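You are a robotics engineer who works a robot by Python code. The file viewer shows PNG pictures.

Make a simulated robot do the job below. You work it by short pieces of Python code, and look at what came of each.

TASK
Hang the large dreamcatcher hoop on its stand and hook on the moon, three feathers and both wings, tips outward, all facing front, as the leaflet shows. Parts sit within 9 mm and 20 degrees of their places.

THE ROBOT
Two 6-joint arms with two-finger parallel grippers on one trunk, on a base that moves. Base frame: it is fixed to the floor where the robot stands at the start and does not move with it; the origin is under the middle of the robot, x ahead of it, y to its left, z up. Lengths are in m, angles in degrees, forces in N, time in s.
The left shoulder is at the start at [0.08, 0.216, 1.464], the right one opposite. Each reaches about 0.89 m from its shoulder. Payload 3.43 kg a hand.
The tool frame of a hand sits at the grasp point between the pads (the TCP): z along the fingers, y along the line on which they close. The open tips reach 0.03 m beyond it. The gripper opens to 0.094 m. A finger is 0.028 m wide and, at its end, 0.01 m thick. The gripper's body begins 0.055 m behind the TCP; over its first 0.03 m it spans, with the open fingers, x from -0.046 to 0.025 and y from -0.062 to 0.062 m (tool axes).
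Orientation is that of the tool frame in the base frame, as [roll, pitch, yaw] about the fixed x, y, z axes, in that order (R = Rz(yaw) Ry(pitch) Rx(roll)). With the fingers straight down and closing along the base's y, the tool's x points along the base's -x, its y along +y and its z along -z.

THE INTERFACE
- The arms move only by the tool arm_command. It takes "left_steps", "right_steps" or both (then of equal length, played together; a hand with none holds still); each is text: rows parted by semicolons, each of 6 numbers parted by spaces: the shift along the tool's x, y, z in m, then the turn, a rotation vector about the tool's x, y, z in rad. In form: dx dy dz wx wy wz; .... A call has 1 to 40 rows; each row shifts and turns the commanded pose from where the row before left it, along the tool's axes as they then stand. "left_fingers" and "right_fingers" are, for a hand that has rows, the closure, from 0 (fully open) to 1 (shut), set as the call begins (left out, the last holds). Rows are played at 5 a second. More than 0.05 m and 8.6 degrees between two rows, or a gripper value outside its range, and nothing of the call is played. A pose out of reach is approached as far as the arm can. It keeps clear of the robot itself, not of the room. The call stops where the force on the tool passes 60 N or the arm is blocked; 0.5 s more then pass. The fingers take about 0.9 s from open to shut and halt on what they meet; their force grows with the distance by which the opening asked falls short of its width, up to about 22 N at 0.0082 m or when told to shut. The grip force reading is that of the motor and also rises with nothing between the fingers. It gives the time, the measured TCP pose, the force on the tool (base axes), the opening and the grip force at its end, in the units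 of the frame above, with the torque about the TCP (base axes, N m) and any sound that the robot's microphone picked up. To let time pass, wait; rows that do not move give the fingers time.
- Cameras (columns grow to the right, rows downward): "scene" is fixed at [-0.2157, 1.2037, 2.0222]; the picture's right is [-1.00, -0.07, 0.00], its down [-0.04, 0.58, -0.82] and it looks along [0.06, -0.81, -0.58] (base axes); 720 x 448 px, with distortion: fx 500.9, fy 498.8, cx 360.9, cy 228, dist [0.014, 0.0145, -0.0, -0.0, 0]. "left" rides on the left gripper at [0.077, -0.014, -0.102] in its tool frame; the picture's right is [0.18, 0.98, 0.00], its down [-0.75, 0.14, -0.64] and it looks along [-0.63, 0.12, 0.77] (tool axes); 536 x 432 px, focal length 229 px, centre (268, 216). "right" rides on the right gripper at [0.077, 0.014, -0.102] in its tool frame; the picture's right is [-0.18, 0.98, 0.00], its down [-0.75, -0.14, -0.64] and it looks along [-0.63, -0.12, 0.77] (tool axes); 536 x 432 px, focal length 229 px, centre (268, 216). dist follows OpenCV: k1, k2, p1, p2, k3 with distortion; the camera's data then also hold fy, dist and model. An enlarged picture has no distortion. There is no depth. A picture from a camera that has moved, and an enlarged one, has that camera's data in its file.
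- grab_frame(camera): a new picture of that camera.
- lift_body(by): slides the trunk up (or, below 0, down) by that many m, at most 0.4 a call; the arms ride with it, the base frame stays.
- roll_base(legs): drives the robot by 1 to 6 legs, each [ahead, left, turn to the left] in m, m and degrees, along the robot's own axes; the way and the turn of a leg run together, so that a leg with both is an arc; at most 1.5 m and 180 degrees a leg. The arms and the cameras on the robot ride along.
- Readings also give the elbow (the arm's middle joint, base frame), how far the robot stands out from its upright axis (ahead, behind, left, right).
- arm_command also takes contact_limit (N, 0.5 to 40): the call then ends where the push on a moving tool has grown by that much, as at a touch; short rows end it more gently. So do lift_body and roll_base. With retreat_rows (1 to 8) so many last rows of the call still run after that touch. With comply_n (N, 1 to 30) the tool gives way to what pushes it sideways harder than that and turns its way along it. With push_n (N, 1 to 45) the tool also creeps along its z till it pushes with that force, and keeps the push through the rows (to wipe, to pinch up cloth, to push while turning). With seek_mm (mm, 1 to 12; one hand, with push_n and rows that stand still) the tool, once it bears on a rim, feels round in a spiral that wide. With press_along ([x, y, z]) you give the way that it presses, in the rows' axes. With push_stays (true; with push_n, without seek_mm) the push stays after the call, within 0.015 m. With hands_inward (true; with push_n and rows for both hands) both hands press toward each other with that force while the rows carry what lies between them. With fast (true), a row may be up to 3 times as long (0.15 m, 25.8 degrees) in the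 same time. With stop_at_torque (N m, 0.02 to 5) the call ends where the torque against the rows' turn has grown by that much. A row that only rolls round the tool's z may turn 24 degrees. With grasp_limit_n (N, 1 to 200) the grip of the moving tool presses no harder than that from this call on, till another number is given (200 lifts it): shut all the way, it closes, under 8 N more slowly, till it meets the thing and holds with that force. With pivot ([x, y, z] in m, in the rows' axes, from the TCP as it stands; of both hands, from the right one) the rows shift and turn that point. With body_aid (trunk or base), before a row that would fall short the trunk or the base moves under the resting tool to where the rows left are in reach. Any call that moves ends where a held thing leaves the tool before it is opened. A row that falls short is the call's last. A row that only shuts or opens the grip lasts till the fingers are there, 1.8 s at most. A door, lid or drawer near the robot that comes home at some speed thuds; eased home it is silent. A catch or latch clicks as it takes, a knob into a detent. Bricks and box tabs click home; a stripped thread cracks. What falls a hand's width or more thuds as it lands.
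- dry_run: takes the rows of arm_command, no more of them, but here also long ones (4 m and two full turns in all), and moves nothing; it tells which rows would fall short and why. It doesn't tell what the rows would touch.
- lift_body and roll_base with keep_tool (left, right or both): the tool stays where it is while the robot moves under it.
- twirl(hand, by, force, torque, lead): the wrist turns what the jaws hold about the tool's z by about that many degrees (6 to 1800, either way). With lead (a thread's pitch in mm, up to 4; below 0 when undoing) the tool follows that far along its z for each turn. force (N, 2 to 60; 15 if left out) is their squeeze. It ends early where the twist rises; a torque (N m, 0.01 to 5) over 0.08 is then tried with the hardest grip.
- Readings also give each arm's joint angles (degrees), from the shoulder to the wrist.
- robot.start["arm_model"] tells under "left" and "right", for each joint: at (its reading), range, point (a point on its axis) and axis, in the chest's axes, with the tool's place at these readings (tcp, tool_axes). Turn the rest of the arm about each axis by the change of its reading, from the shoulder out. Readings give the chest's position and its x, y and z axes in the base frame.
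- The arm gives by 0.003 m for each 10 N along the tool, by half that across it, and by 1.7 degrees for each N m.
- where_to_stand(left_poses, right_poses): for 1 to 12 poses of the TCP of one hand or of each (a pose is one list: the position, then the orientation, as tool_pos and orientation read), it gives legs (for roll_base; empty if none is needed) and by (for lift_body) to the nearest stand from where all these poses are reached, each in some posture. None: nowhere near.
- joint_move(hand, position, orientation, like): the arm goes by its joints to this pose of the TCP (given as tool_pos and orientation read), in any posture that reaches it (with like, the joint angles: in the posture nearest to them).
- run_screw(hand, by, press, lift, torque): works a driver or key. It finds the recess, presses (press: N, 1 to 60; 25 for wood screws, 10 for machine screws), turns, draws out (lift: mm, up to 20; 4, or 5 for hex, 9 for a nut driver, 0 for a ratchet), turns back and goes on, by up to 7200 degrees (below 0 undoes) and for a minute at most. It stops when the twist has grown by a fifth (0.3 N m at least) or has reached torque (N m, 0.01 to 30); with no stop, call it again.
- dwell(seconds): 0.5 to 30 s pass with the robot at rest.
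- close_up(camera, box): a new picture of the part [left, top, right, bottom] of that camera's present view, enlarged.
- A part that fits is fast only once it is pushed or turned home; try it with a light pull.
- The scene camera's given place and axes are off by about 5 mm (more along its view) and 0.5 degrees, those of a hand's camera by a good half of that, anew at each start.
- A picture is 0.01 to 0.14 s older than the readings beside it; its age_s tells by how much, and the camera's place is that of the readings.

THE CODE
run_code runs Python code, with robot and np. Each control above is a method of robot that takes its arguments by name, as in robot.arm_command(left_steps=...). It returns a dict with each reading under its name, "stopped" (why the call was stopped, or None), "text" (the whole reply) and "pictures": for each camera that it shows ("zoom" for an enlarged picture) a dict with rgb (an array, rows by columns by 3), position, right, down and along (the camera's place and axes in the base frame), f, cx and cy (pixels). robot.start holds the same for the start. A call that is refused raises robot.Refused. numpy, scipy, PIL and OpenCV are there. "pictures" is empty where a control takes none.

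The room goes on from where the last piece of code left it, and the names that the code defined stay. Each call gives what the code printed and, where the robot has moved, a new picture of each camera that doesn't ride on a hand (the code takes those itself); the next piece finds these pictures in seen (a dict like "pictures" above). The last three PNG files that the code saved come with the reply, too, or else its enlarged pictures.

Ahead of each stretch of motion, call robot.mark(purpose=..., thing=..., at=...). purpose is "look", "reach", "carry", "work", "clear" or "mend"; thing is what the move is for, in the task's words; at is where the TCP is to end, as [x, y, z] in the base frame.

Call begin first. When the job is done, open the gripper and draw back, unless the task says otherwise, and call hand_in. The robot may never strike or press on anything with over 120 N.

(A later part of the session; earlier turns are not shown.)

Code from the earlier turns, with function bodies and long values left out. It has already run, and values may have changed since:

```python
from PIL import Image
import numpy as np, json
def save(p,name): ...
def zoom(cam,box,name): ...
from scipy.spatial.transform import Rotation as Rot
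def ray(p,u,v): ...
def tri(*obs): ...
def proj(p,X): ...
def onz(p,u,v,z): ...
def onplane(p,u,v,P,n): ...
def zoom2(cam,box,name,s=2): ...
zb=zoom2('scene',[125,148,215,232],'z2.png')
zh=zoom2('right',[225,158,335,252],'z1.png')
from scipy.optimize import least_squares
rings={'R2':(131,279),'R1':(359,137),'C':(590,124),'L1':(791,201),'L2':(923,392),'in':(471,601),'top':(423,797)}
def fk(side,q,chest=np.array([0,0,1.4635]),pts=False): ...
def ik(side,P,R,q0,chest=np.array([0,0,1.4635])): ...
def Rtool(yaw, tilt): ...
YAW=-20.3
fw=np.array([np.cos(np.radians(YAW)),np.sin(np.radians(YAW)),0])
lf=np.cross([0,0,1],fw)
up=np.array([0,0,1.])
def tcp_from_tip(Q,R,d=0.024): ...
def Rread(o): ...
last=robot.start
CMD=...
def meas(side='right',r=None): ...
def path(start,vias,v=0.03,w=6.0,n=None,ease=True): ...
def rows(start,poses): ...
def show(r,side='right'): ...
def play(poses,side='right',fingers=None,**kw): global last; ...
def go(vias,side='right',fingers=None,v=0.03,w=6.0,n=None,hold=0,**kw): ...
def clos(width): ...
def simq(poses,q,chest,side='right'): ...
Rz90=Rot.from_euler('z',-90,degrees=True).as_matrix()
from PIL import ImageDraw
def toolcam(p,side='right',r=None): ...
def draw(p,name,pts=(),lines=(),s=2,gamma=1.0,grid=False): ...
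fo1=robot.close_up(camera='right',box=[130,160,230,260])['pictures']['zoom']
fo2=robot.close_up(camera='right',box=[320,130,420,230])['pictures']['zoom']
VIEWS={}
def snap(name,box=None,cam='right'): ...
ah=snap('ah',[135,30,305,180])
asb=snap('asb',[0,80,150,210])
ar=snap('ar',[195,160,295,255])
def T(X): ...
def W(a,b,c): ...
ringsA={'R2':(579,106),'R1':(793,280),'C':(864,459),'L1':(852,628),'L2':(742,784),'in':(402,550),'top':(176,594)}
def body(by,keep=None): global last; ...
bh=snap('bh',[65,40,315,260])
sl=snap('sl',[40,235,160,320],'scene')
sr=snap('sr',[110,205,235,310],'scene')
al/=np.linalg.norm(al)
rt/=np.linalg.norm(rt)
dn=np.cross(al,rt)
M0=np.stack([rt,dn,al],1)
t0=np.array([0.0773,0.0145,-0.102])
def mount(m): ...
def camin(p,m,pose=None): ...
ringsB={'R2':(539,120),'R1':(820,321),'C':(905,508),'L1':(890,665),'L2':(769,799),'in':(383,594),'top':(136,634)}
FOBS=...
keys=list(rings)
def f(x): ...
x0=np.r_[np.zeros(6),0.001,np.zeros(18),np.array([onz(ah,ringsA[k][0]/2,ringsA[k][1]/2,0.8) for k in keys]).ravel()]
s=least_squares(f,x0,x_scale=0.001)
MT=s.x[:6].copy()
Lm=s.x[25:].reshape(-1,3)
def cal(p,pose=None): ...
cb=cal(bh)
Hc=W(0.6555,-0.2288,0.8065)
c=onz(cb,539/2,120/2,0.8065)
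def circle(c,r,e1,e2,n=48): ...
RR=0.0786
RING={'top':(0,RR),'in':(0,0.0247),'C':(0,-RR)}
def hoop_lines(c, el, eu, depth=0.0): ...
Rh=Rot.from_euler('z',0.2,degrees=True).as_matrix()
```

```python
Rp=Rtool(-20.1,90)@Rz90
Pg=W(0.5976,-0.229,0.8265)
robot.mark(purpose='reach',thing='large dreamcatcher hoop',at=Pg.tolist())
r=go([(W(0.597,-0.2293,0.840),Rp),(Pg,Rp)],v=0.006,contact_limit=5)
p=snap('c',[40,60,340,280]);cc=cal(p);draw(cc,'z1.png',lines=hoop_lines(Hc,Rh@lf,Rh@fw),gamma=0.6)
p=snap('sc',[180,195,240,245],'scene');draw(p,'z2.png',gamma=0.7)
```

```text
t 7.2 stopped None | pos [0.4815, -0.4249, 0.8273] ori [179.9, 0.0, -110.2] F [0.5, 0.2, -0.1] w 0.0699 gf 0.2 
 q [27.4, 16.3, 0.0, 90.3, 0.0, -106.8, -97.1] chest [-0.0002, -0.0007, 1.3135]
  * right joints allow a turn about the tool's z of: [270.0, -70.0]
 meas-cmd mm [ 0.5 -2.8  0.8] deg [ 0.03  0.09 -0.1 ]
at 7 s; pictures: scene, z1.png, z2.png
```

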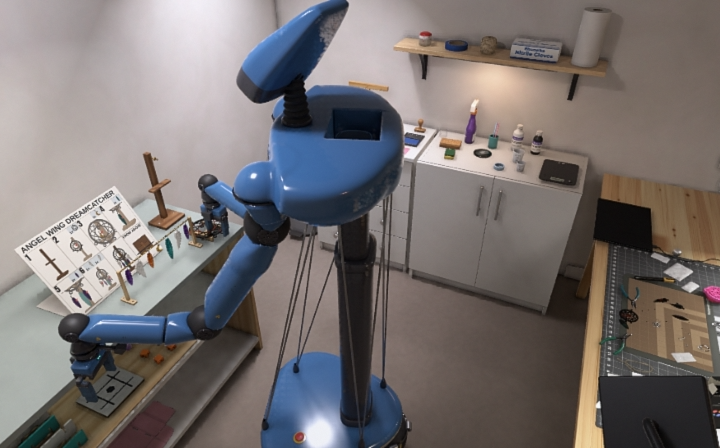

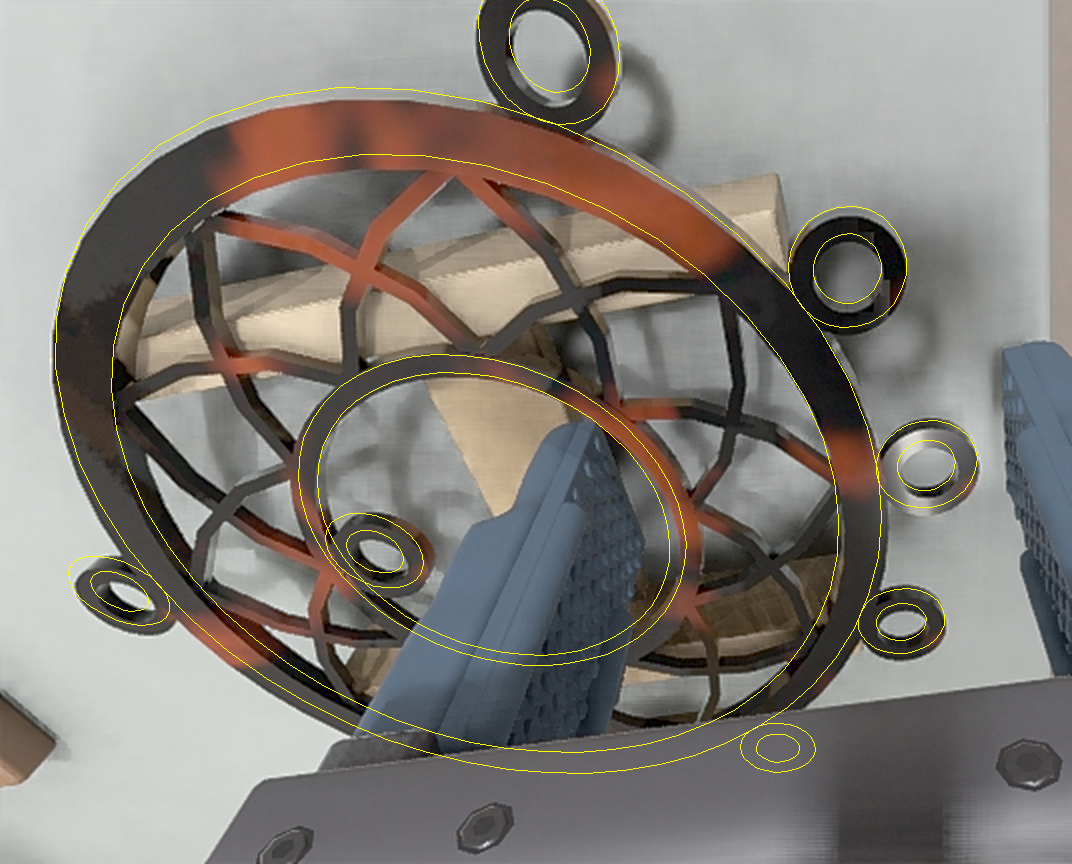

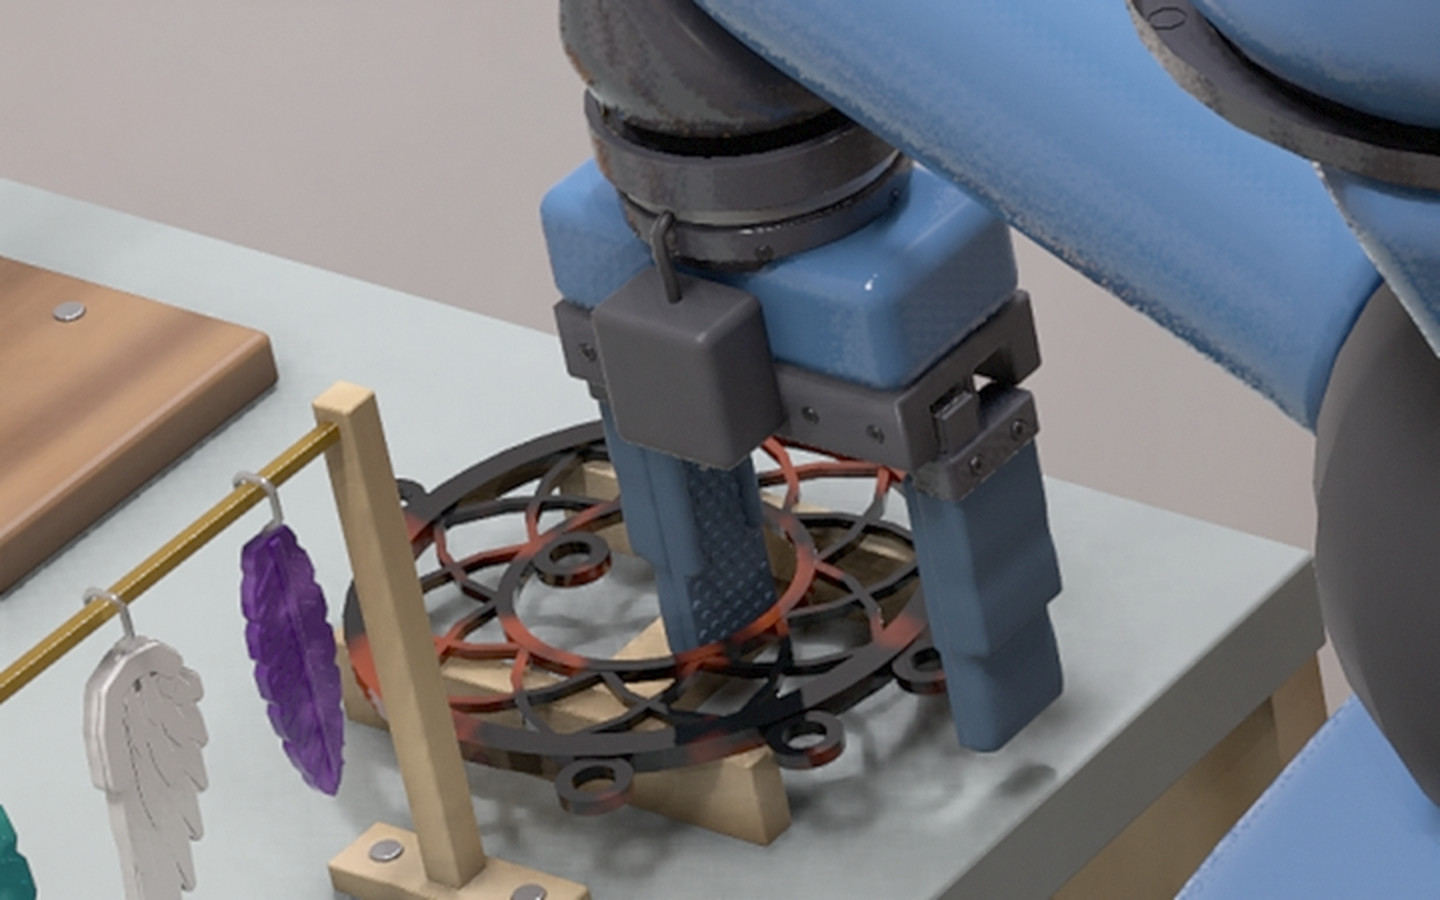

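```python
from scipy.ndimage import map_coordinates, gaussian_filter
HD=dict(rim_o=0.070,rim_i=0.0625,in_o=0.0358,in_i=0.032,r_o=0.0085,r_i=0.005,t_rim=0.006,t_in=0.004,t_r=0.004,RR=0.0785,rin=0.0245,a1=26.6,a2=61.3,top_o=0.0085,top_i=0.005,Rtop=0.0785)
def ringpos(D):
    R={'top':(0,D['Rtop']),'in':(0,D['rin']),'C':(0,-D['RR'])}
    for k,a in (('L1',D['a1']),('R1',-D['a1']),('L2',D['a2']),('R2',-D['a2'])):R[k]=(D['RR']*np.sin(np.radians(a)),-D['RR']*np.cos(np.radians(a)))
    return R
# hoop frame: origin at centre of the mid-plane, x = backward (fw), y = left, z = up
def hoop_samples(D):
    out=[]
    def add(cy,cz,r,sg,t,n):
        a=(np.arange(n)+.5)/n*2*np.pi;e=np.stack([0*a,np.cos(a),np.sin(a)],1)
        out.append(np.c_[np.array([0,cy,cz])+r*e,sg*e,np.full(n,t)])
    add(0,0,D['rim_o'],1,D['t_rim'],120);add(0,0,D['rim_i'],-1,D['t_rim'],100);add(0,0,D['in_i'],-1,D['t_in'],70)
    for k,(a,b) in ringpos(D).items():
        add(a,b,D['top_o' if k=='top' else 'r_o'],1,D['t_r'],28);add(a,b,D['top_i' if k=='top' else 'r_i'],-1,D['t_r'],20)
    return np.concatenate(out)
def sil(Sm,c,H,side=None):
    P,R=H;X=Sm[:,:3]@R.T+P;N=Sm[:,3:6]@R.T;V=np.array(c['position'])-X
    if side is None:
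        fs=np.sign(V@R[:,0]);side=np.where((N*V).sum(1)<0,fs,-fs)
    return X+np.outer(side*Sm[:,6]/2,R[:,0]),N,side
def edges(c,H,D,rng):
    Sm=hoop_samples(D);X,N,side=sil(Sm,c,H);U=proj(c,X);Tg=np.cross(H[1][:,0],N);t=proj(c,X+1e-4*Tg)-U;n=np.stack([t[:,1],-t[:,0]],1);n/=np.linalg.norm(n,axis=1)[:,None]
    n*=np.sign(((proj(c,X+1e-4*N)-U)*n).sum(1))[:,None]
    g=gaussian_filter(c['rgb'][...,1].astype(float),0.7);d=np.arange(-rng-1,rng+1.01,0.25)
    Q=U[:,None]+d[None,:,None]*n[:,None];I=map_coordinates(g,[Q[...,1]-0.5,Q[...,0]-0.5],order=1,mode='nearest')
    G=(I[:,8:]-I[:,:-8]);dd=d[4:-4];k=G.argmax(1);gm=G.max(1)
    ok=(gm>25)&(k>0)&(k<len(dd)-1)&(U[:,0]>rng)&(U[:,0]<g.shape[1]-rng)&(U[:,1]>rng)&(U[:,1]<g.shape[0]-rng)
    return U+dd[k][:,None]*n,n,side,ok
def fit_hoop(cs,H,D=None,free=(),rngs=(10,6,3,2),prior=None,verbose=True):
    D=dict(D or HD)
    for rng in rngs:
        E=[edges(c,H,D,rng) for c in cs]
        def unp(x):
            D2=dict(D)
            for i,k in enumerate(free):D2[k]=D[k]+x[6+i]*(1000 if k[0]=='a' else 1)
            return (H[0]+x[:3],Rot.from_rotvec(x[3:6]*10).as_matrix()@H[1]),D2
        def f(x):
            H2,D2=unp(x);Sm=hoop_samples(D2);res=[]
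            for c,(U,n,side,ok) in zip(cs,E):res.append(((proj(c,sil(Sm,c,H2,side)[0])-U)*n).sum(1)[ok])
            if prior:res.append(prior(H2))
            return np.concatenate(res)
        s=least_squares(f,np.zeros(6+len(free)),loss='cauchy',f_scale=max(0.4,rng/5),x_scale=0.001);H,D=unp(s.x)
    if verbose:print('n',len(s.fun),'inl',(np.abs(s.fun)<0.7).sum(),'med',np.median(np.abs(s.fun)).round(2))
    return H,D
def hoop_ov(c,H,name,D=None,gamma=0.7,pts=(),s=2):
    X=sil(hoop_samples(D or HD),c,H)[0]
    a=c['rgb'].astype(float)/255;a=(a**gamma*255).astype(np.uint8);im=Image.fromarray(a).resize((a.shape[1]*s,a.shape[0]*s),Image.LANCZOS);d=ImageDraw.Draw(im)
    for u,v in proj(c,X)*s:d.ellipse([u-1,v-1,u+1,v+1],fill=(255,255,0))
    for Y in pts:
        u,v=proj(c,Y)*s;d.line([u-6,v,u+6,v],fill=(0,255,0));d.line([u,v-6,u,v+6],fill=(0,255,0))
    im.save(name)
H0=(Hc-up*0.002,np.stack([-up,Rh@lf,Rh@fw],1))
for p in (zh,ah,bh):
    H,D=fit_hoop([cal(p)],H0,free=('rim_i','in_i','r_o','r_i','t_rim','t_in','t_r','RR','rin','a1','a2','top_o','top_i','Rtop'));print(T(H[0]),np.degrees(Rot.from_matrix(H[1]@H0[1].T).as_rotvec()),{k:round(v*(1 if k[0]=='a' else 1000),2) for k,v in D.items()})
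hoop_ov(cal(bh),H,'z1.png',D)
```

```text
n 404 inl 371 med 0.21
[ 0.6542 -0.229   0.8061] [-0.1421  0.0097  0.011 ] {'rim_o': 70.0, 'rim_i': np.float64(62.12), 'in_o': 35.8, 'in_i': np.float64(32.12), 'r_o': np.float64(8.52), 'r_i': np.float64(5.05), 't_rim': np.float64(5.81), 't_in': np.float64(3.98), 't_r': np.float64(3.89), 'RR': np.float64(77.73), 'rin': np.float64(24.54), 'a1': np.float64(27.02), 'a2': np.float64(62.01), 'top_o': np.float64(8.42), 'top_i': np.float64(5.09), 'Rtop': np.float64(77.63)}
n 443 inl 391 med 0.23
[ 0.6551 -0.2289  0.8058] [-0.1997 -0.0418 -0.0092] {'rim_o': 70.0, 'rim_i': np.float64(62.25), 'in_o': 35.8, 'in_i': np.float64(32.29), 'r_o': np.float64(8.42), 'r_i': np.float64(5.18), 't_rim': np.float64(6.04), 't_in': np.float64(4.47), 't_r': np.float64(4.25), 'RR': np.float64(77.73), 'rin': np.float64(24.56), 'a1': np.float64(26.94), 'a2': np.float64(62.0), 'top_o': np.float64(8.36), 'top_i': np.float64(5.21), 'Rtop': np.float64(77.8)}
n 385 inl 356 med 0.18
[ 0.6544 -0.2288  0.8059] [-0.1863 -0.1709 -0.0122] {'rim_o': 70.0, 'rim_i': np.float64(62.11), 'in_o': 35.8, 'in_i': np.float64(32.17), 'r_o': np.float64(8.56), 'r_i': np.float64(5.06), 't_rim': np.float64(5.82), 't_in': np.float64(4.28), 't_r': np.float64(3.73), 'RR': np.float64(77.67), 'rin': np.float64(24.61), 'a1': np.float64(27.0), 'a2': np.float64(62.0), 'top_o': np.float64(8.52), 'top_i': np.float64(5.01), 'Rtop': np.float64(77.63)}
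at 7 s; pictures: z1.png
```

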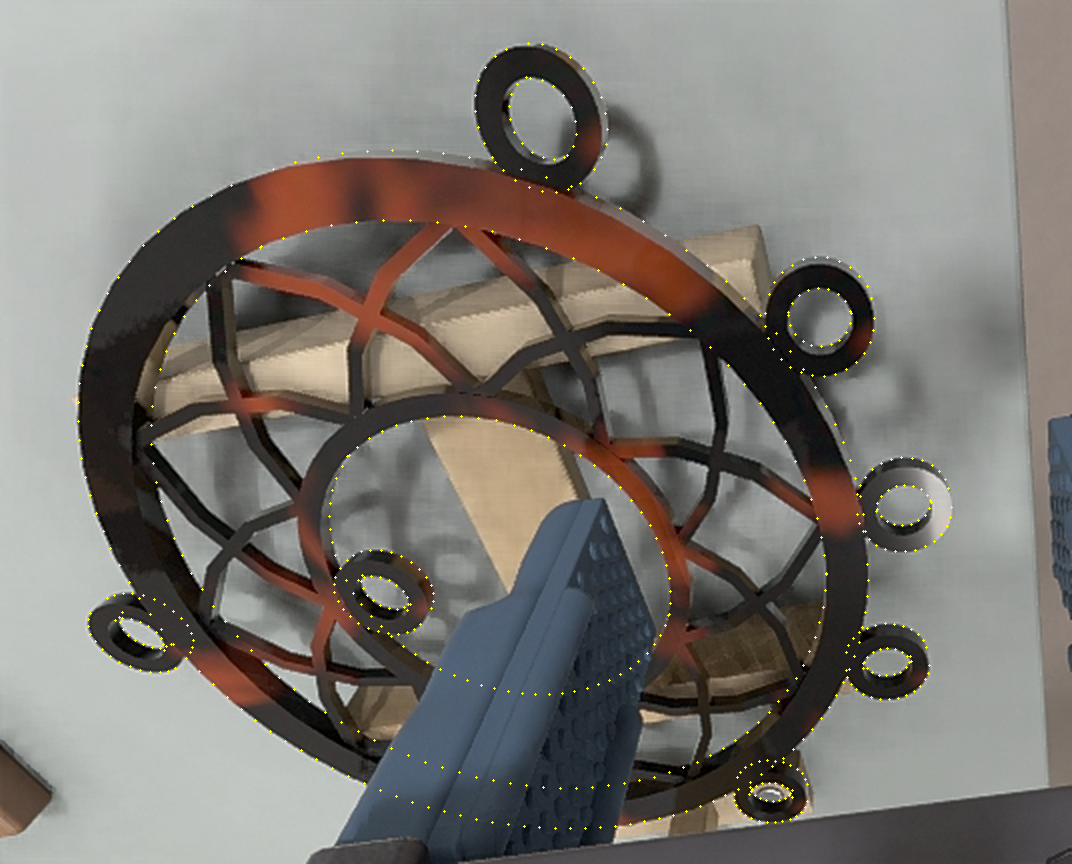

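```python
HD.update(rim_i=0.0621,in_i=0.0321,RR=0.0777,Rtop=0.0777,rin=0.0245,a1=27,a2=62)
Hw=H
def intool(H,pose): return (pose[1].T@(H[0]-pose[0]),pose[1].T@H[1])
def inworld(H,pose): return (pose[0]+pose[1]@H[0],pose[1]@H[1])
p=snap('c2',[40,45,340,270]);ct=camin(p,MT)
Ht,_=fit_hoop([ct],intool(Hw,CMD['right']));print(Ht[0]*1000,'\n',Ht[1]);print('expected',intool(Hw,CMD['right'])[0]*1000)
print('C ring',(Ht[0]+Ht[1]@[0,0,-0.0777])*1000)
```

```text
n 311 inl 285 med 0.25
[ -0.9627 -56.7587  19.9626] 
 [[ 0.0013 -1.     -0.0034]
 [-0.0047  0.0034 -1.    ]
 [ 1.      0.0013 -0.0047]]
expected [  0.0025 -56.8399  20.591 ]
C ring [-0.7019 20.94   20.3272]
at 7 s; pictures: 037_zoom.png
```

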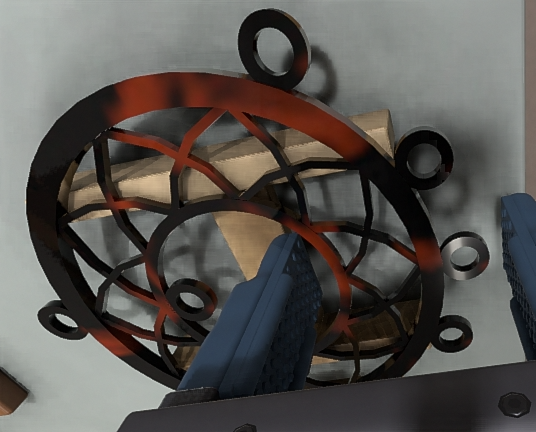

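```python
r=play([CMD['right']]*2,fingers=1.0,grasp_limit_n=18)
p=snap('d',[40,45,340,270]);ct=camin(p,MT)
Ht,_=fit_hoop([ct],Ht);print(Ht[0]*1000,'\n',Ht[1]);hoop_ov(ct,Ht,'z1.png')
```

```text
t 8.6 stopped None | pos [0.4814, -0.4249, 0.8272] ori [179.8, 0.0, -110.2] F [-0.4, -0.3, 0.1] w 0.0561 gf 15.6 
 q [27.4, 16.4, 0.0, 90.3, 0.0, -106.8, -97.1] chest [-0.0003, -0.0007, 1.3135]
  * right joints allow a turn about the tool's z of: [270.0, -70.0]
 meas-cmd mm [ 0.4 -2.8  0.7] deg [ 0.07  0.19 -0.1 ]
n 308 inl 283 med 0.22
[  0.2811 -57.6655  19.5581] 
 [[ 0.003  -0.9999  0.0096]
 [-0.0038 -0.0097 -0.9999]
 [ 1.      0.003  -0.0039]]
at 9 s; pictures: scene, z1.png
```

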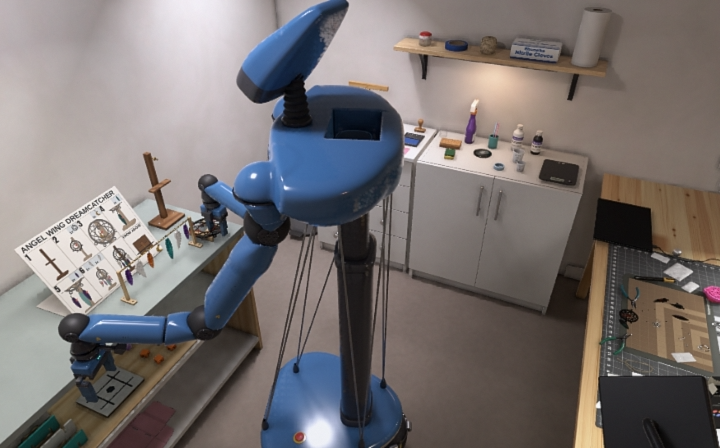

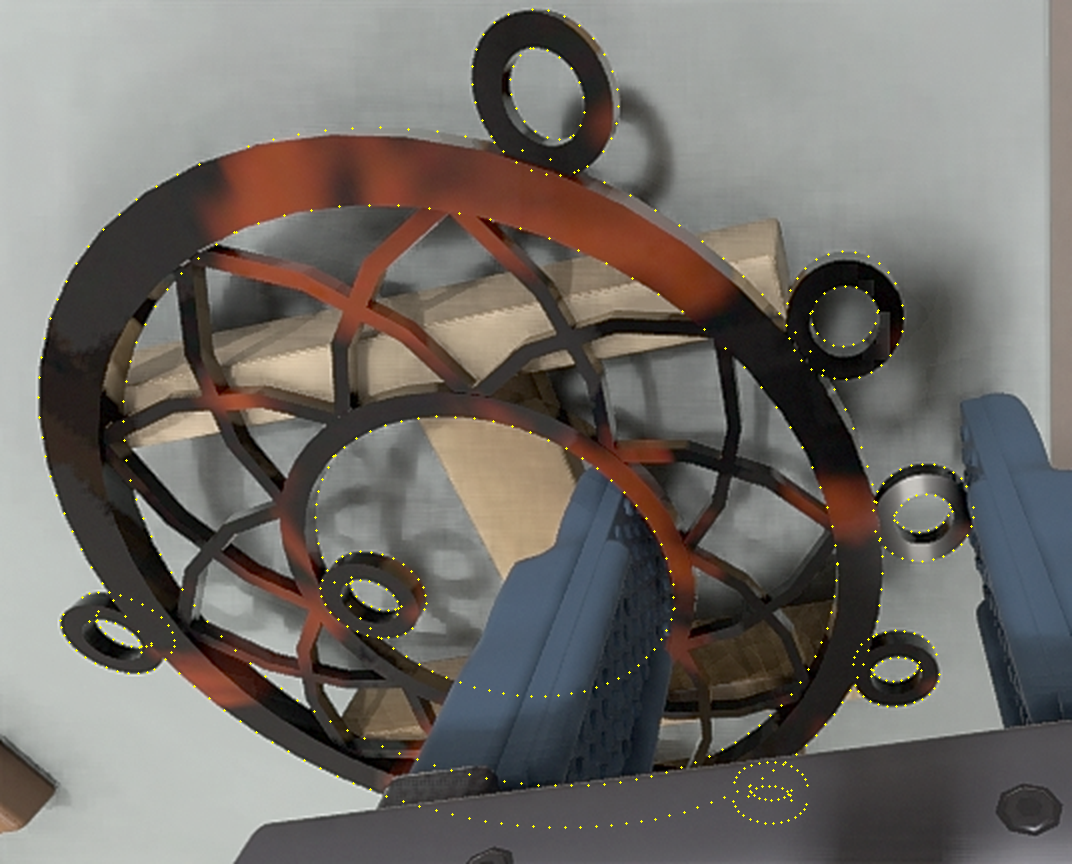

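```python
def cscene(p,sx):
    q=dict(p);R=Rot.from_rotvec(sx[3:6]).as_matrix();q['position']=np.array(p['position'])+sx[:3]
    for k in('right','down','along'):q[k]=R@np.array(p[k])
    return q
czh,car,casb=cal(zh),cal(ar),cal(asb)
sA=tri((czh,465,268),(car,200.5,75.5))[0];sB=tri((czh,500,185),(car,314,58))[0];print(T(sA),T(sB))
RP=ringpos(HD)
def hp(H,k,x=0): return H[0]+H[1]@np.array([x,*RP[k]])
sc=VIEWS['sc']
SOBS=[(sr,sA,(878,320)),(sr,sB,(945,341)),(sc,hp(Hw,'L2',-.002),(594,777)),(sc,hp(Hw,'L1',-.002),(806,733)),(sc,hp(Hw,'in',-.002),(572,551))]
def f(x):
    res=[x[:3]/0.006,x[3:6]/np.radians(0.5)]
    for p,X,uv in SOBS:res.append((proj(cscene(p,x),X)-np.array(uv)/2)/(p['f']/2.2*0.0006))
    for i,(a,b) in enumerate((((289,233),(756,689)),((603,640),(601,804)))):
        X=onz(casb,a[0]/2,a[1]/2,x[6]);res.append((proj(cscene(zb,x),X)-np.array(b)/2)/0.8)
    return np.concatenate(res)
s=least_squares(f,np.r_[np.zeros(6),0.8],x_scale=0.001);SX=s.x[:6].copy();print(s.x,s.fun.round(1))
zs=s.x[6];scr=[T(onz(casb,a[0]/2,a[1]/2,zs)) for a in((289,233),(603,640))];print(scr)
post=[T(onz(casb,a[0]/2,a[1]/2,zs-0.001)) for a in((423,409),(493,498))];print(post)
lfS=(scr[0][1]+scr[1][1])/2;czb=cscene(zb,SX)
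for nm,(u,v) in dict(pegroot=(508,106),collar=(556,117),ball=(583,124)).items():print(nm,T(onplane(czb,u/2,v/2,W(0,lfS,0),lf)))
fS=post[0][0]
for nm,(u,v) in dict(tl=(470,76),tr=(514,54),barL=(489,456),barR=(680,329)).items():print(nm,T(onplane(czb,u/2,v/2,W(fS,0,0),fw)))
print([T(onz(czb,u/2,v/2,0.966)) for u,v in[(489,456),(680,329),(542,466),(727,342)]])
```

```text
[ 0.6653 -0.139   0.7853] [ 0.625  -0.1389  0.7852]
[-0.0113  0.011  -0.0004  0.0046 -0.0001 -0.0008  0.7954] [-1.9  1.8 -0.1  0.5 -0.  -0.1 -0.5  1.1  0.1  1.4  0.9 -0.4  0.3 -0.7
  0.6 -0.1 -0.5 -0.7 -0.9 -0.8]
[array([ 0.872 , -0.2735,  0.7954]), array([ 0.8719, -0.183 ,  0.7954])]
[array([ 0.8733, -0.2381,  0.7944]), array([ 0.873 , -0.2181,  0.7944])]
pegroot [ 0.87   -0.2283  1.0855]
collar [ 0.8467 -0.2283  1.0859]
ball [ 0.8337 -0.2283  1.0858]
tl [ 0.8733 -0.2179  1.1022]
tr [ 0.8733 -0.2401  1.1009]
barL [ 0.8733 -0.179   0.9591]
barR [ 0.8733 -0.2835  0.9598]
[array([ 0.8635, -0.1709,  0.966 ]), array([ 0.8645, -0.2757,  0.966 ]), array([ 0.8399, -0.1735,  0.966 ]), array([ 0.8406, -0.2753,  0.966 ])]
at 9 s; pictures: none, as the robot has not moved
```

```python
def Rh_(t,yaw=YAW): return Rtool(yaw,t)@Rz90
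def hoop_tcp(top,t):
    R=Rh_(t);return top-R@hp(Ht,'top'),R
ball=W(0.8337,-0.2283,1.0858)
ch=np.array(last['chest position'])
for t in (4,8):
    end=hoop_tcp(ball-0.045*fw,t);print(T(end[0]))
    vias=[(W(0.598,-0.234,0.860),Rh_(90)),(W(0.635,-0.241,0.925),Rh_(58)),(W(0.71,-0.237,0.958),Rh_(20)),end]
    ps=path(CMD['right'],vias,v=0.025,w=5.0);print(len(ps))
    q=simq(ps[2::3]+[ps[-1],hoop_tcp(ball+0.009*fw,t),hoop_tcp(ball+0.009*fw-0.003*up,t)],last['right_joint angles'],ch)
```

```text
[ 0.76   -0.2273  0.9521]
25
[ 0.48  -0.425  0.846] [  27.   17.    0.   93.   -0. -110.  -97.] 0.0
[ 0.482 -0.432  0.881] [  28.   18.    0.   99.    0. -113.  -98.] 0.0
[ 0.499 -0.441  0.911] [  30.   13.    0.  109.    3. -102.  -98.] 0.0
[ 0.519 -0.449  0.931] [ 30.   8.   0. 114.   6. -85. -99.] 0.0
[ 0.544 -0.458  0.948] [  31.    5.    0.  114.    9.  -67. -100.] 0.0
[ 0.576 -0.467  0.958] [  30.    4.    0.  108.   13.  -46. -103.] 0.0
[ 0.612 -0.474  0.956] [  29.    6.    0.   97.   20.  -25. -110.] 0.0
[ 0.633 -0.477  0.952] [  28.    8.    0.   90.   31.  -14. -121.] 0.0
[ 0.634 -0.477  0.952] [  28.    8.    0.   89.   32.  -14. -122.] 0.0
[ 0.685 -0.496  0.952] [  27.   17.    0.   77.   37.  -11. -127.] 0.0
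[ 0.685 -0.496  0.949] [  27.   17.    0.   77.   39.  -10. -129.] 0.0
[ 0.7508 -0.2273  0.9544]
24
[ 0.48  -0.425  0.847] [  27.   17.    0.   93.   -0. -110.  -97.] 0.0
[ 0.483 -0.432  0.883] [  28.   17.    0.   99.    1. -113.  -98.] 0.0
[ 0.499 -0.441  0.912] [  30.   12.    0.  109.    3. -101.  -98.] 0.0
[ 0.52  -0.45   0.932] [ 30.   8.   0. 114.   6. -84. -99.] 0.0
[ 0.544 -0.459  0.949] [  31.    5.    0.  114.    9.  -67. -100.] 0.0
[ 0.577 -0.467  0.958] [  30.    4.    0.  108.   13.  -45. -103.] 0.0
[ 0.611 -0.472  0.956] [  28.    6.    0.   98.   18.  -27. -108.] 0.0
[ 0.625 -0.474  0.954] [  28.    7.    0.   94.   22.  -20. -111.] 0.0
[ 0.625 -0.474  0.954] [  28.    7.    0.   94.   22.  -20. -111.] 0.0
[ 0.676 -0.492  0.954] [  27.   16.    0.   82.   22.  -17. -112.] 0.0
[ 0.676 -0.492  0.951] [  27.   16.    0.   81.   23.  -17. -113.] 0.0
at 9 s; pictures: none, as the robot has not moved
```

```python
end=hoop_tcp(ball-0.05*fw,6)
robot.mark(purpose='carry',thing='large dreamcatcher hoop',at=hoop_tcp(ball+0.009*fw-0.003*up,3)[0].tolist())
vias=[(W(0.598,-0.233,0.858),Rh_(89)),(W(0.635,-0.241,0.922),Rh_(58)),(W(0.705,-0.237,0.955),Rh_(21)),end]
r=go(vias,v=0.025,w=5.0,hold=1)
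p=snap('e');draw(p,'z1.png')
p=snap('se',[125,135,235,225],'scene');draw(p,'z2.png')
```

```text
t 13.8 stopped None | pos [0.6256, -0.4746, 0.952] ori [-95.9, -0.2, -110.3] F [0.4, 0.1, -0.8] w 0.0564 gf 16.4 
 q [28.0, 7.1, 0.0, 92.4, 26.6, -17.3, -116.5] chest [-0.0002, -0.0008, 1.3135]
  * right joints allow a turn about the tool's z of: [290.0, -50.0]
 meas-cmd mm [ 0.7 -1.1 -1.2] deg [-0.22 -0.02  0.  ]
at 14 s; pictures: scene, z1.png, z2.png
```

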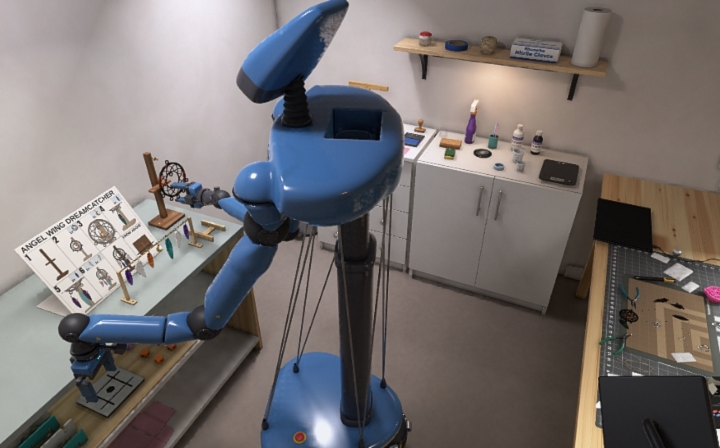

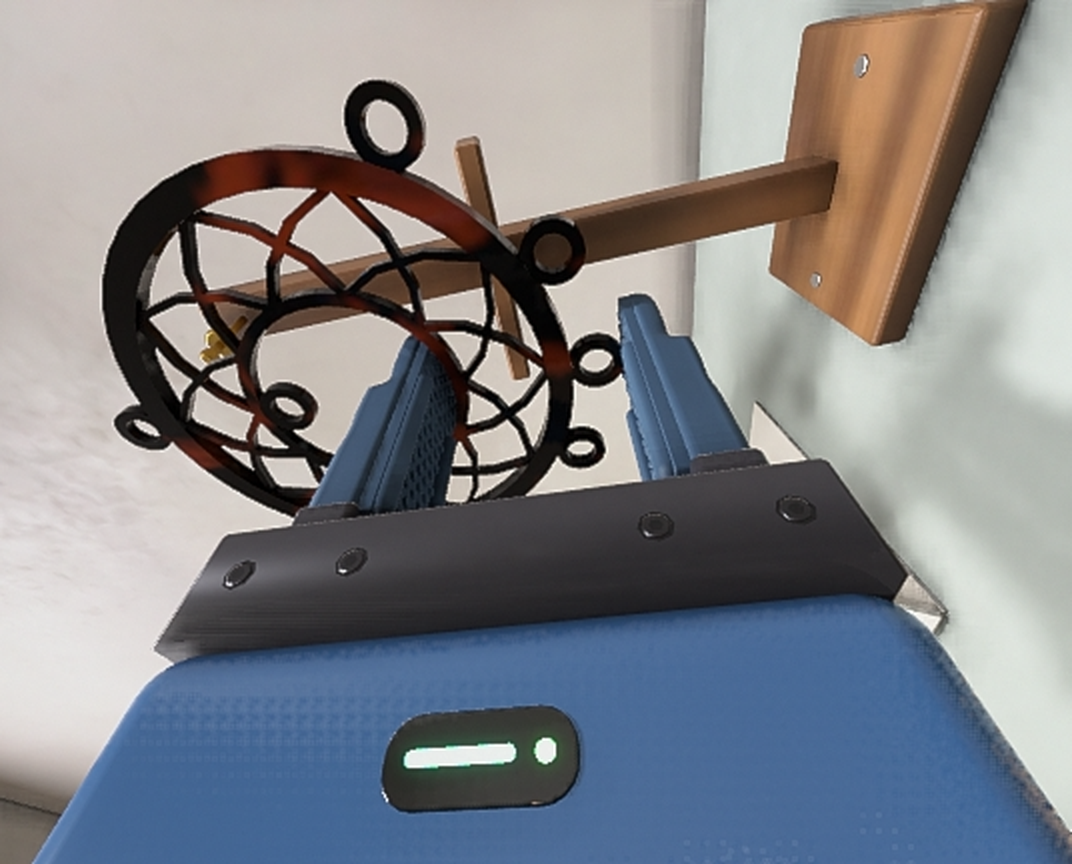

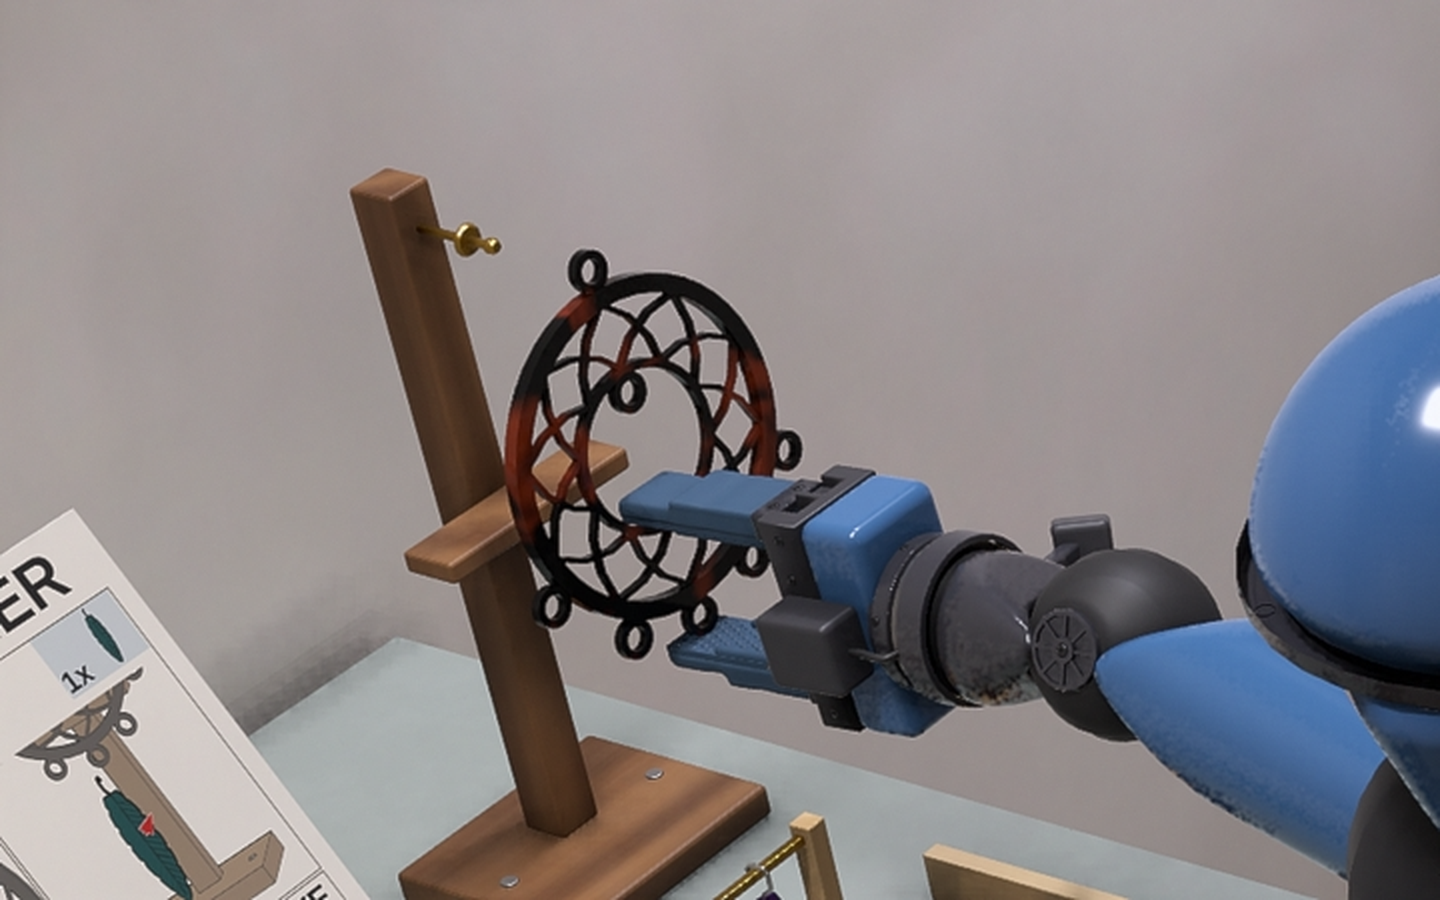

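```python
p=snap('eh',[40,30,340,270]);ct=camin(p,MT)
best=None
for a in (0,-4,-8,-12):
    Rr=Rot.from_euler('x',a,degrees=True).as_matrix();pv=np.array([0,0,0.0196])
    H,_=fit_hoop([ct],(pv+Rr@(Ht[0]-pv),Rr@Ht[1]),rngs=(14,10,6,3,2));print(a,H[0]*1000,np.degrees(Rot.from_matrix(H[1]@Ht[1].T).as_rotvec()))
    if a==-8:He=H
hoop_ov(ct,He,'z1.png')
p=snap('ep',[50,140,150,230]);draw(p,'z2.png',gamma=0.7)
p=snap('sep',[135,145,195,195],'scene');draw(p,'z3.png')
```

```text
n 361 inl 327 med 0.25
0 [  0.1985 -57.7488  19.6708] [ 0.0458 -0.091   0.005 ]
n 361 inl 328 med 0.25
-4 [  0.1979 -57.7474  19.6677] [ 0.0436 -0.0927  0.003 ]
n 199 inl 112 med 0.57
-8 [ -0.8708 -57.4232  27.995 ] [-7.193   0.2237 -1.2844]
n 159 inl 88 med 0.61
-12 [ -0.8892 -56.7555  32.0426] [-9.7652  2.7561 -1.2927]
at 14 s; pictures: z1.png, z2.png, z3.png
```

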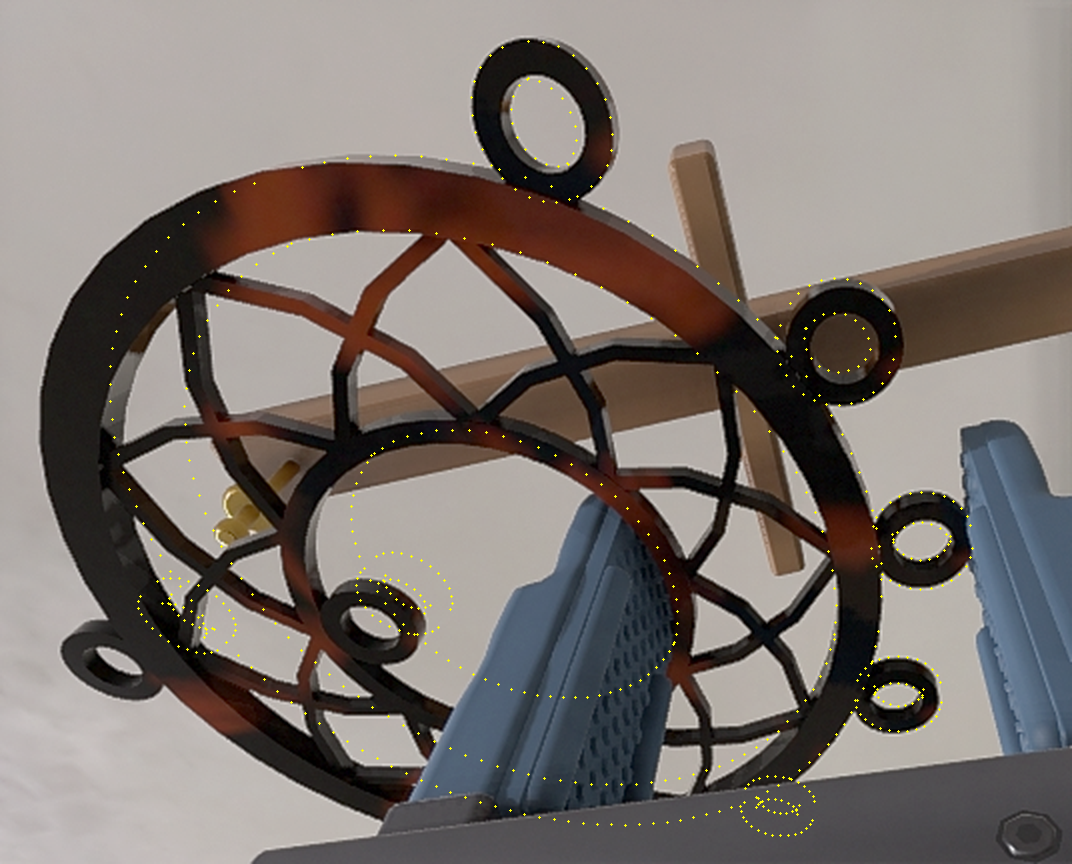

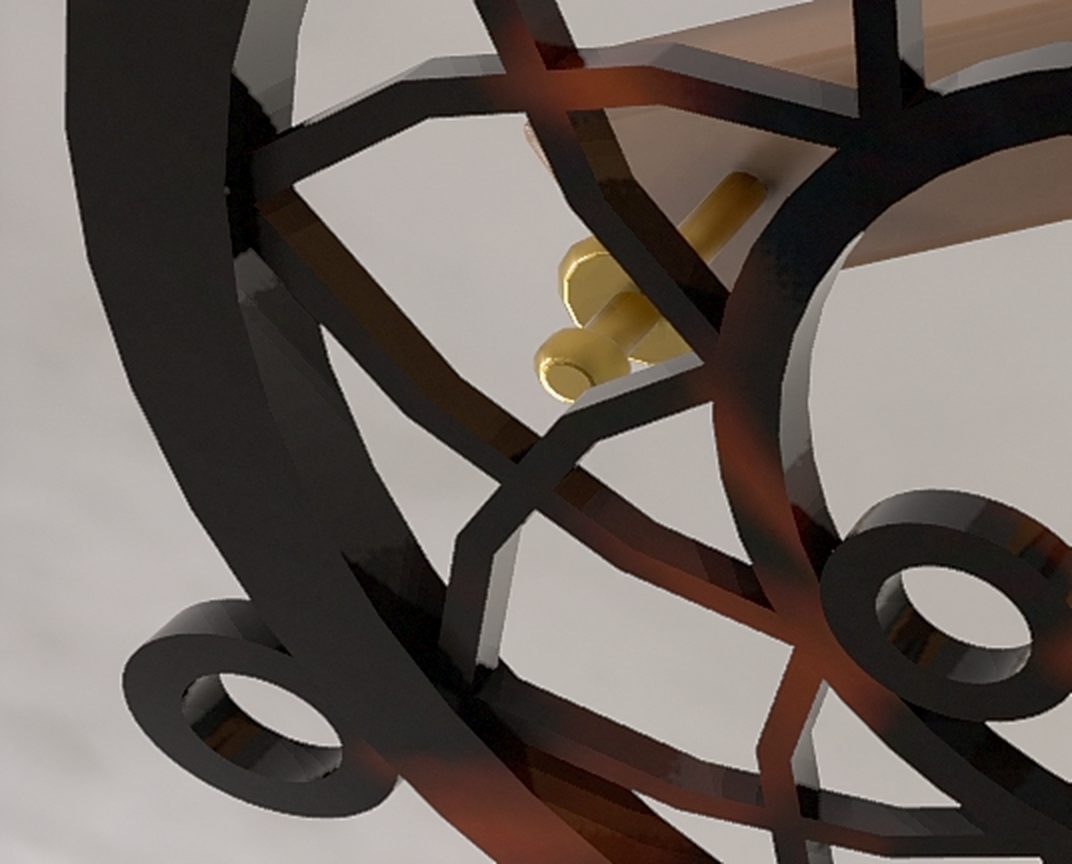

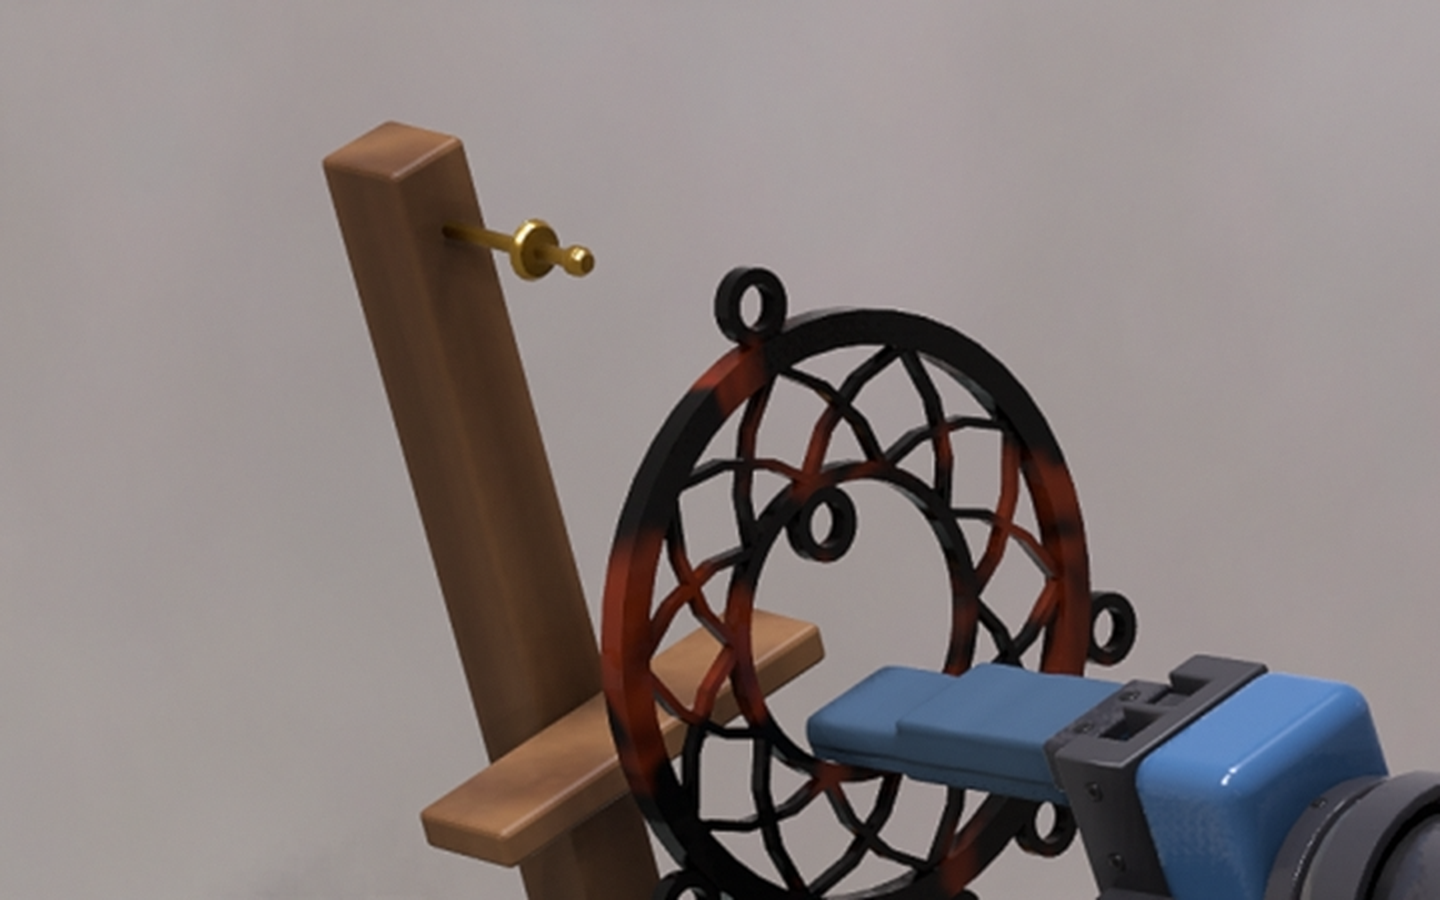

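```python
Ht,_=fit_hoop([camin(VIEWS['eh'],MT)],Ht)
def scene_tie(p,Hw_,rngs=(8,5,3,2)):
    # shift the scene camera sideways so that the hoop at Hw_ fits
    c=cscene(p,SX);c0=np.array(c['position'])
    for rng in rngs:
        U,n,side,ok=edges(c,Hw_,HD,rng);X=sil(hoop_samples(HD),c,Hw_,side)[0]
        def mk(x):
            q=dict(c);q['position']=c['position']+x[0]*c['right']+x[1]*c['down'];return q
        s=least_squares(lambda x:((proj(mk(x),X)-U)*n).sum(1)[ok],[0,0],loss='cauchy',f_scale=max(.4,rng/5),x_scale=.001);c=mk(s.x)
    print('tie',((c['position']-c0)*1000).round(2),len(s.fun),(np.abs(s.fun)<.7).sum());return c
Hn=inworld(Ht,CMD['right']);cs=scene_tie(VIEWS['sep'],Hn);hoop_ov(cs,Hn,'z1.png')
ce=cal(VIEWS['ep'])
for nm,a,b in [('tip',(569,378),(585,261)),('knob',(583,362),(578,261)),('collarfront',(630,308),(539,252)),('root',(747,188),(449,232))]:
    X,e=tri((ce,a[0]/2,a[1]/2),(cs,b[0]/2,b[1]/2));print(nm,T(X),e)
print('top ring',T(hp(Hn,'top')))
d=np.linalg.norm(ball-ce['position']);print(d, 31/2/ce['f']*0.2)
```

```text
n 361 inl 327 med 0.25
tie [-0.96 -0.3   0.32] 334 306
tip [ 0.8313 -0.2288  1.0865] [0.0001, 0.0001]
knob [ 0.8336 -0.229   1.086 ] [0.0, 0.0]
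collarfront [ 0.8442 -0.2287  1.0863] [0.0003, 0.0003]
root [ 0.8702 -0.2286  1.0857] [0.0002, 0.0002]
top ring [ 0.7838 -0.2282  1.0859]
0.24348227724722912 0.0028217731658474426
at 14 s; pictures: z1.png
```

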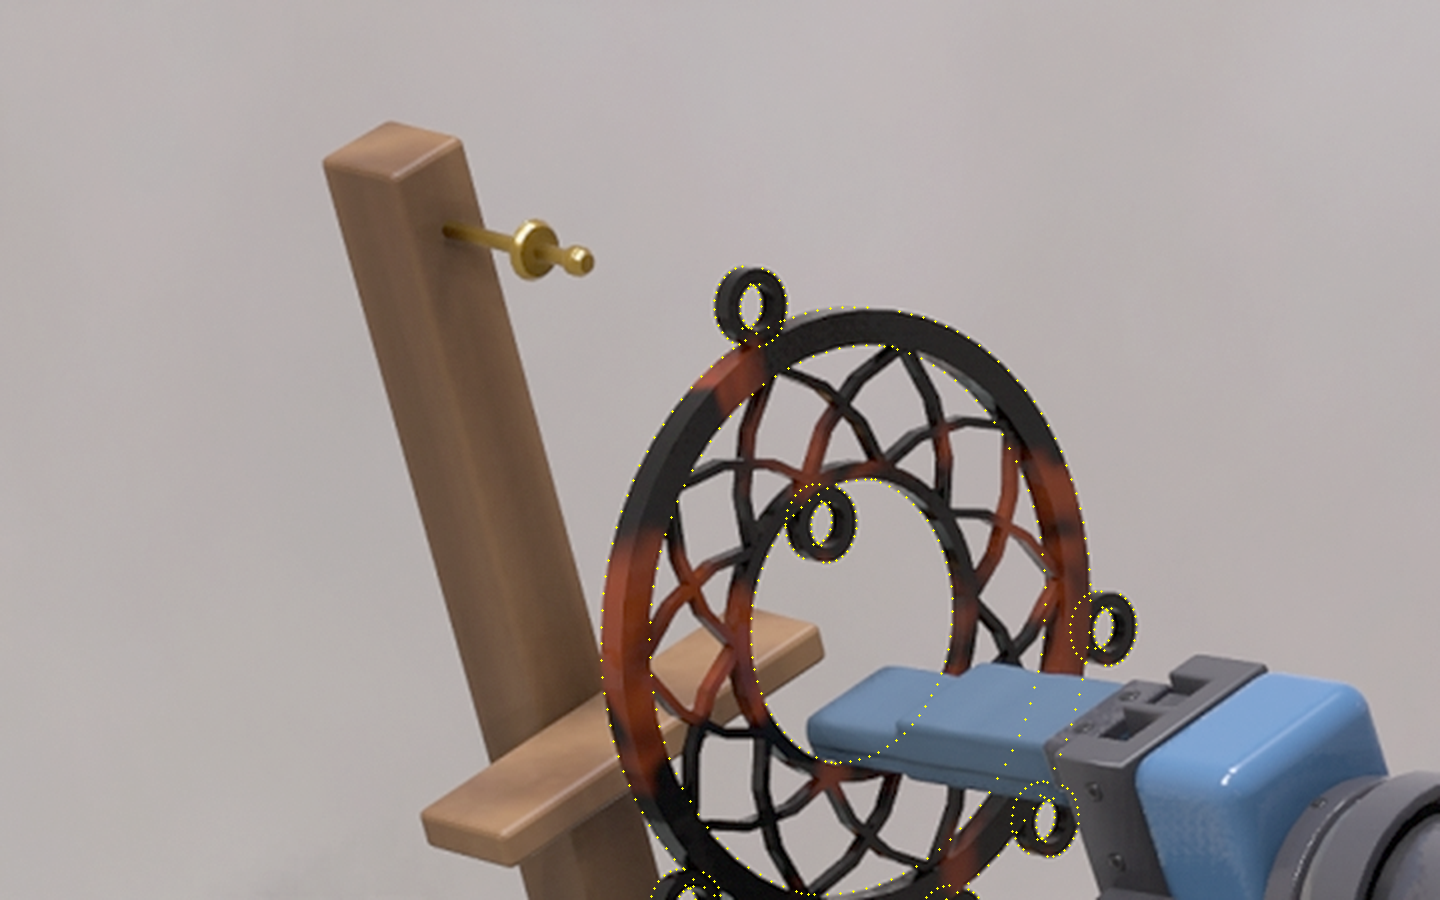

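```python
CS_POS=np.array(cs['position'])
peg=lambda f:W(f,-0.2288,1.0862)
r=go([hoop_tcp(peg(0.824),4)],v=0.012,hold=1)
p=snap('sfp',[135,145,195,195],'scene')
Hn=inworld(Ht,CMD['right']);c2=scene_tie(p,Hn);print('shift vs before',T(c2['position']-CS_POS)*1000)
hoop_ov(c2,Hn,'z1.png')
p=snap('fp',[40,160,130,240]);cf=cal(p);hoop_ov(cf,Hn,'z2.png',pts=[peg(0.8313),peg(0.8442),peg(0.8702)])
```

```text
t 15.3 stopped None | pos [0.6669, -0.4903, 0.9539] ori [-94.3, 0.0, -110.3] F [-0.1, 0.3, 0.2] w 0.0564 gf 16.3 
 q [27.4, 14.1, 0.0, 82.1, 34.3, -12.6, -124.2] chest [-0.0002, -0.0007, 1.3135]
  * right joints allow a turn about the tool's z of: [300.0, -50.0]
 meas-cmd mm [ 0.1 -0.7  1.5] deg [ 0.1   0.28 -0.  ]
tie [-0.55 -0.05  0.02] 354 289
shift vs before [ 0.3032  0.3706 -0.2978]
at 15 s; pictures: scene, z1.png, z2.png
```

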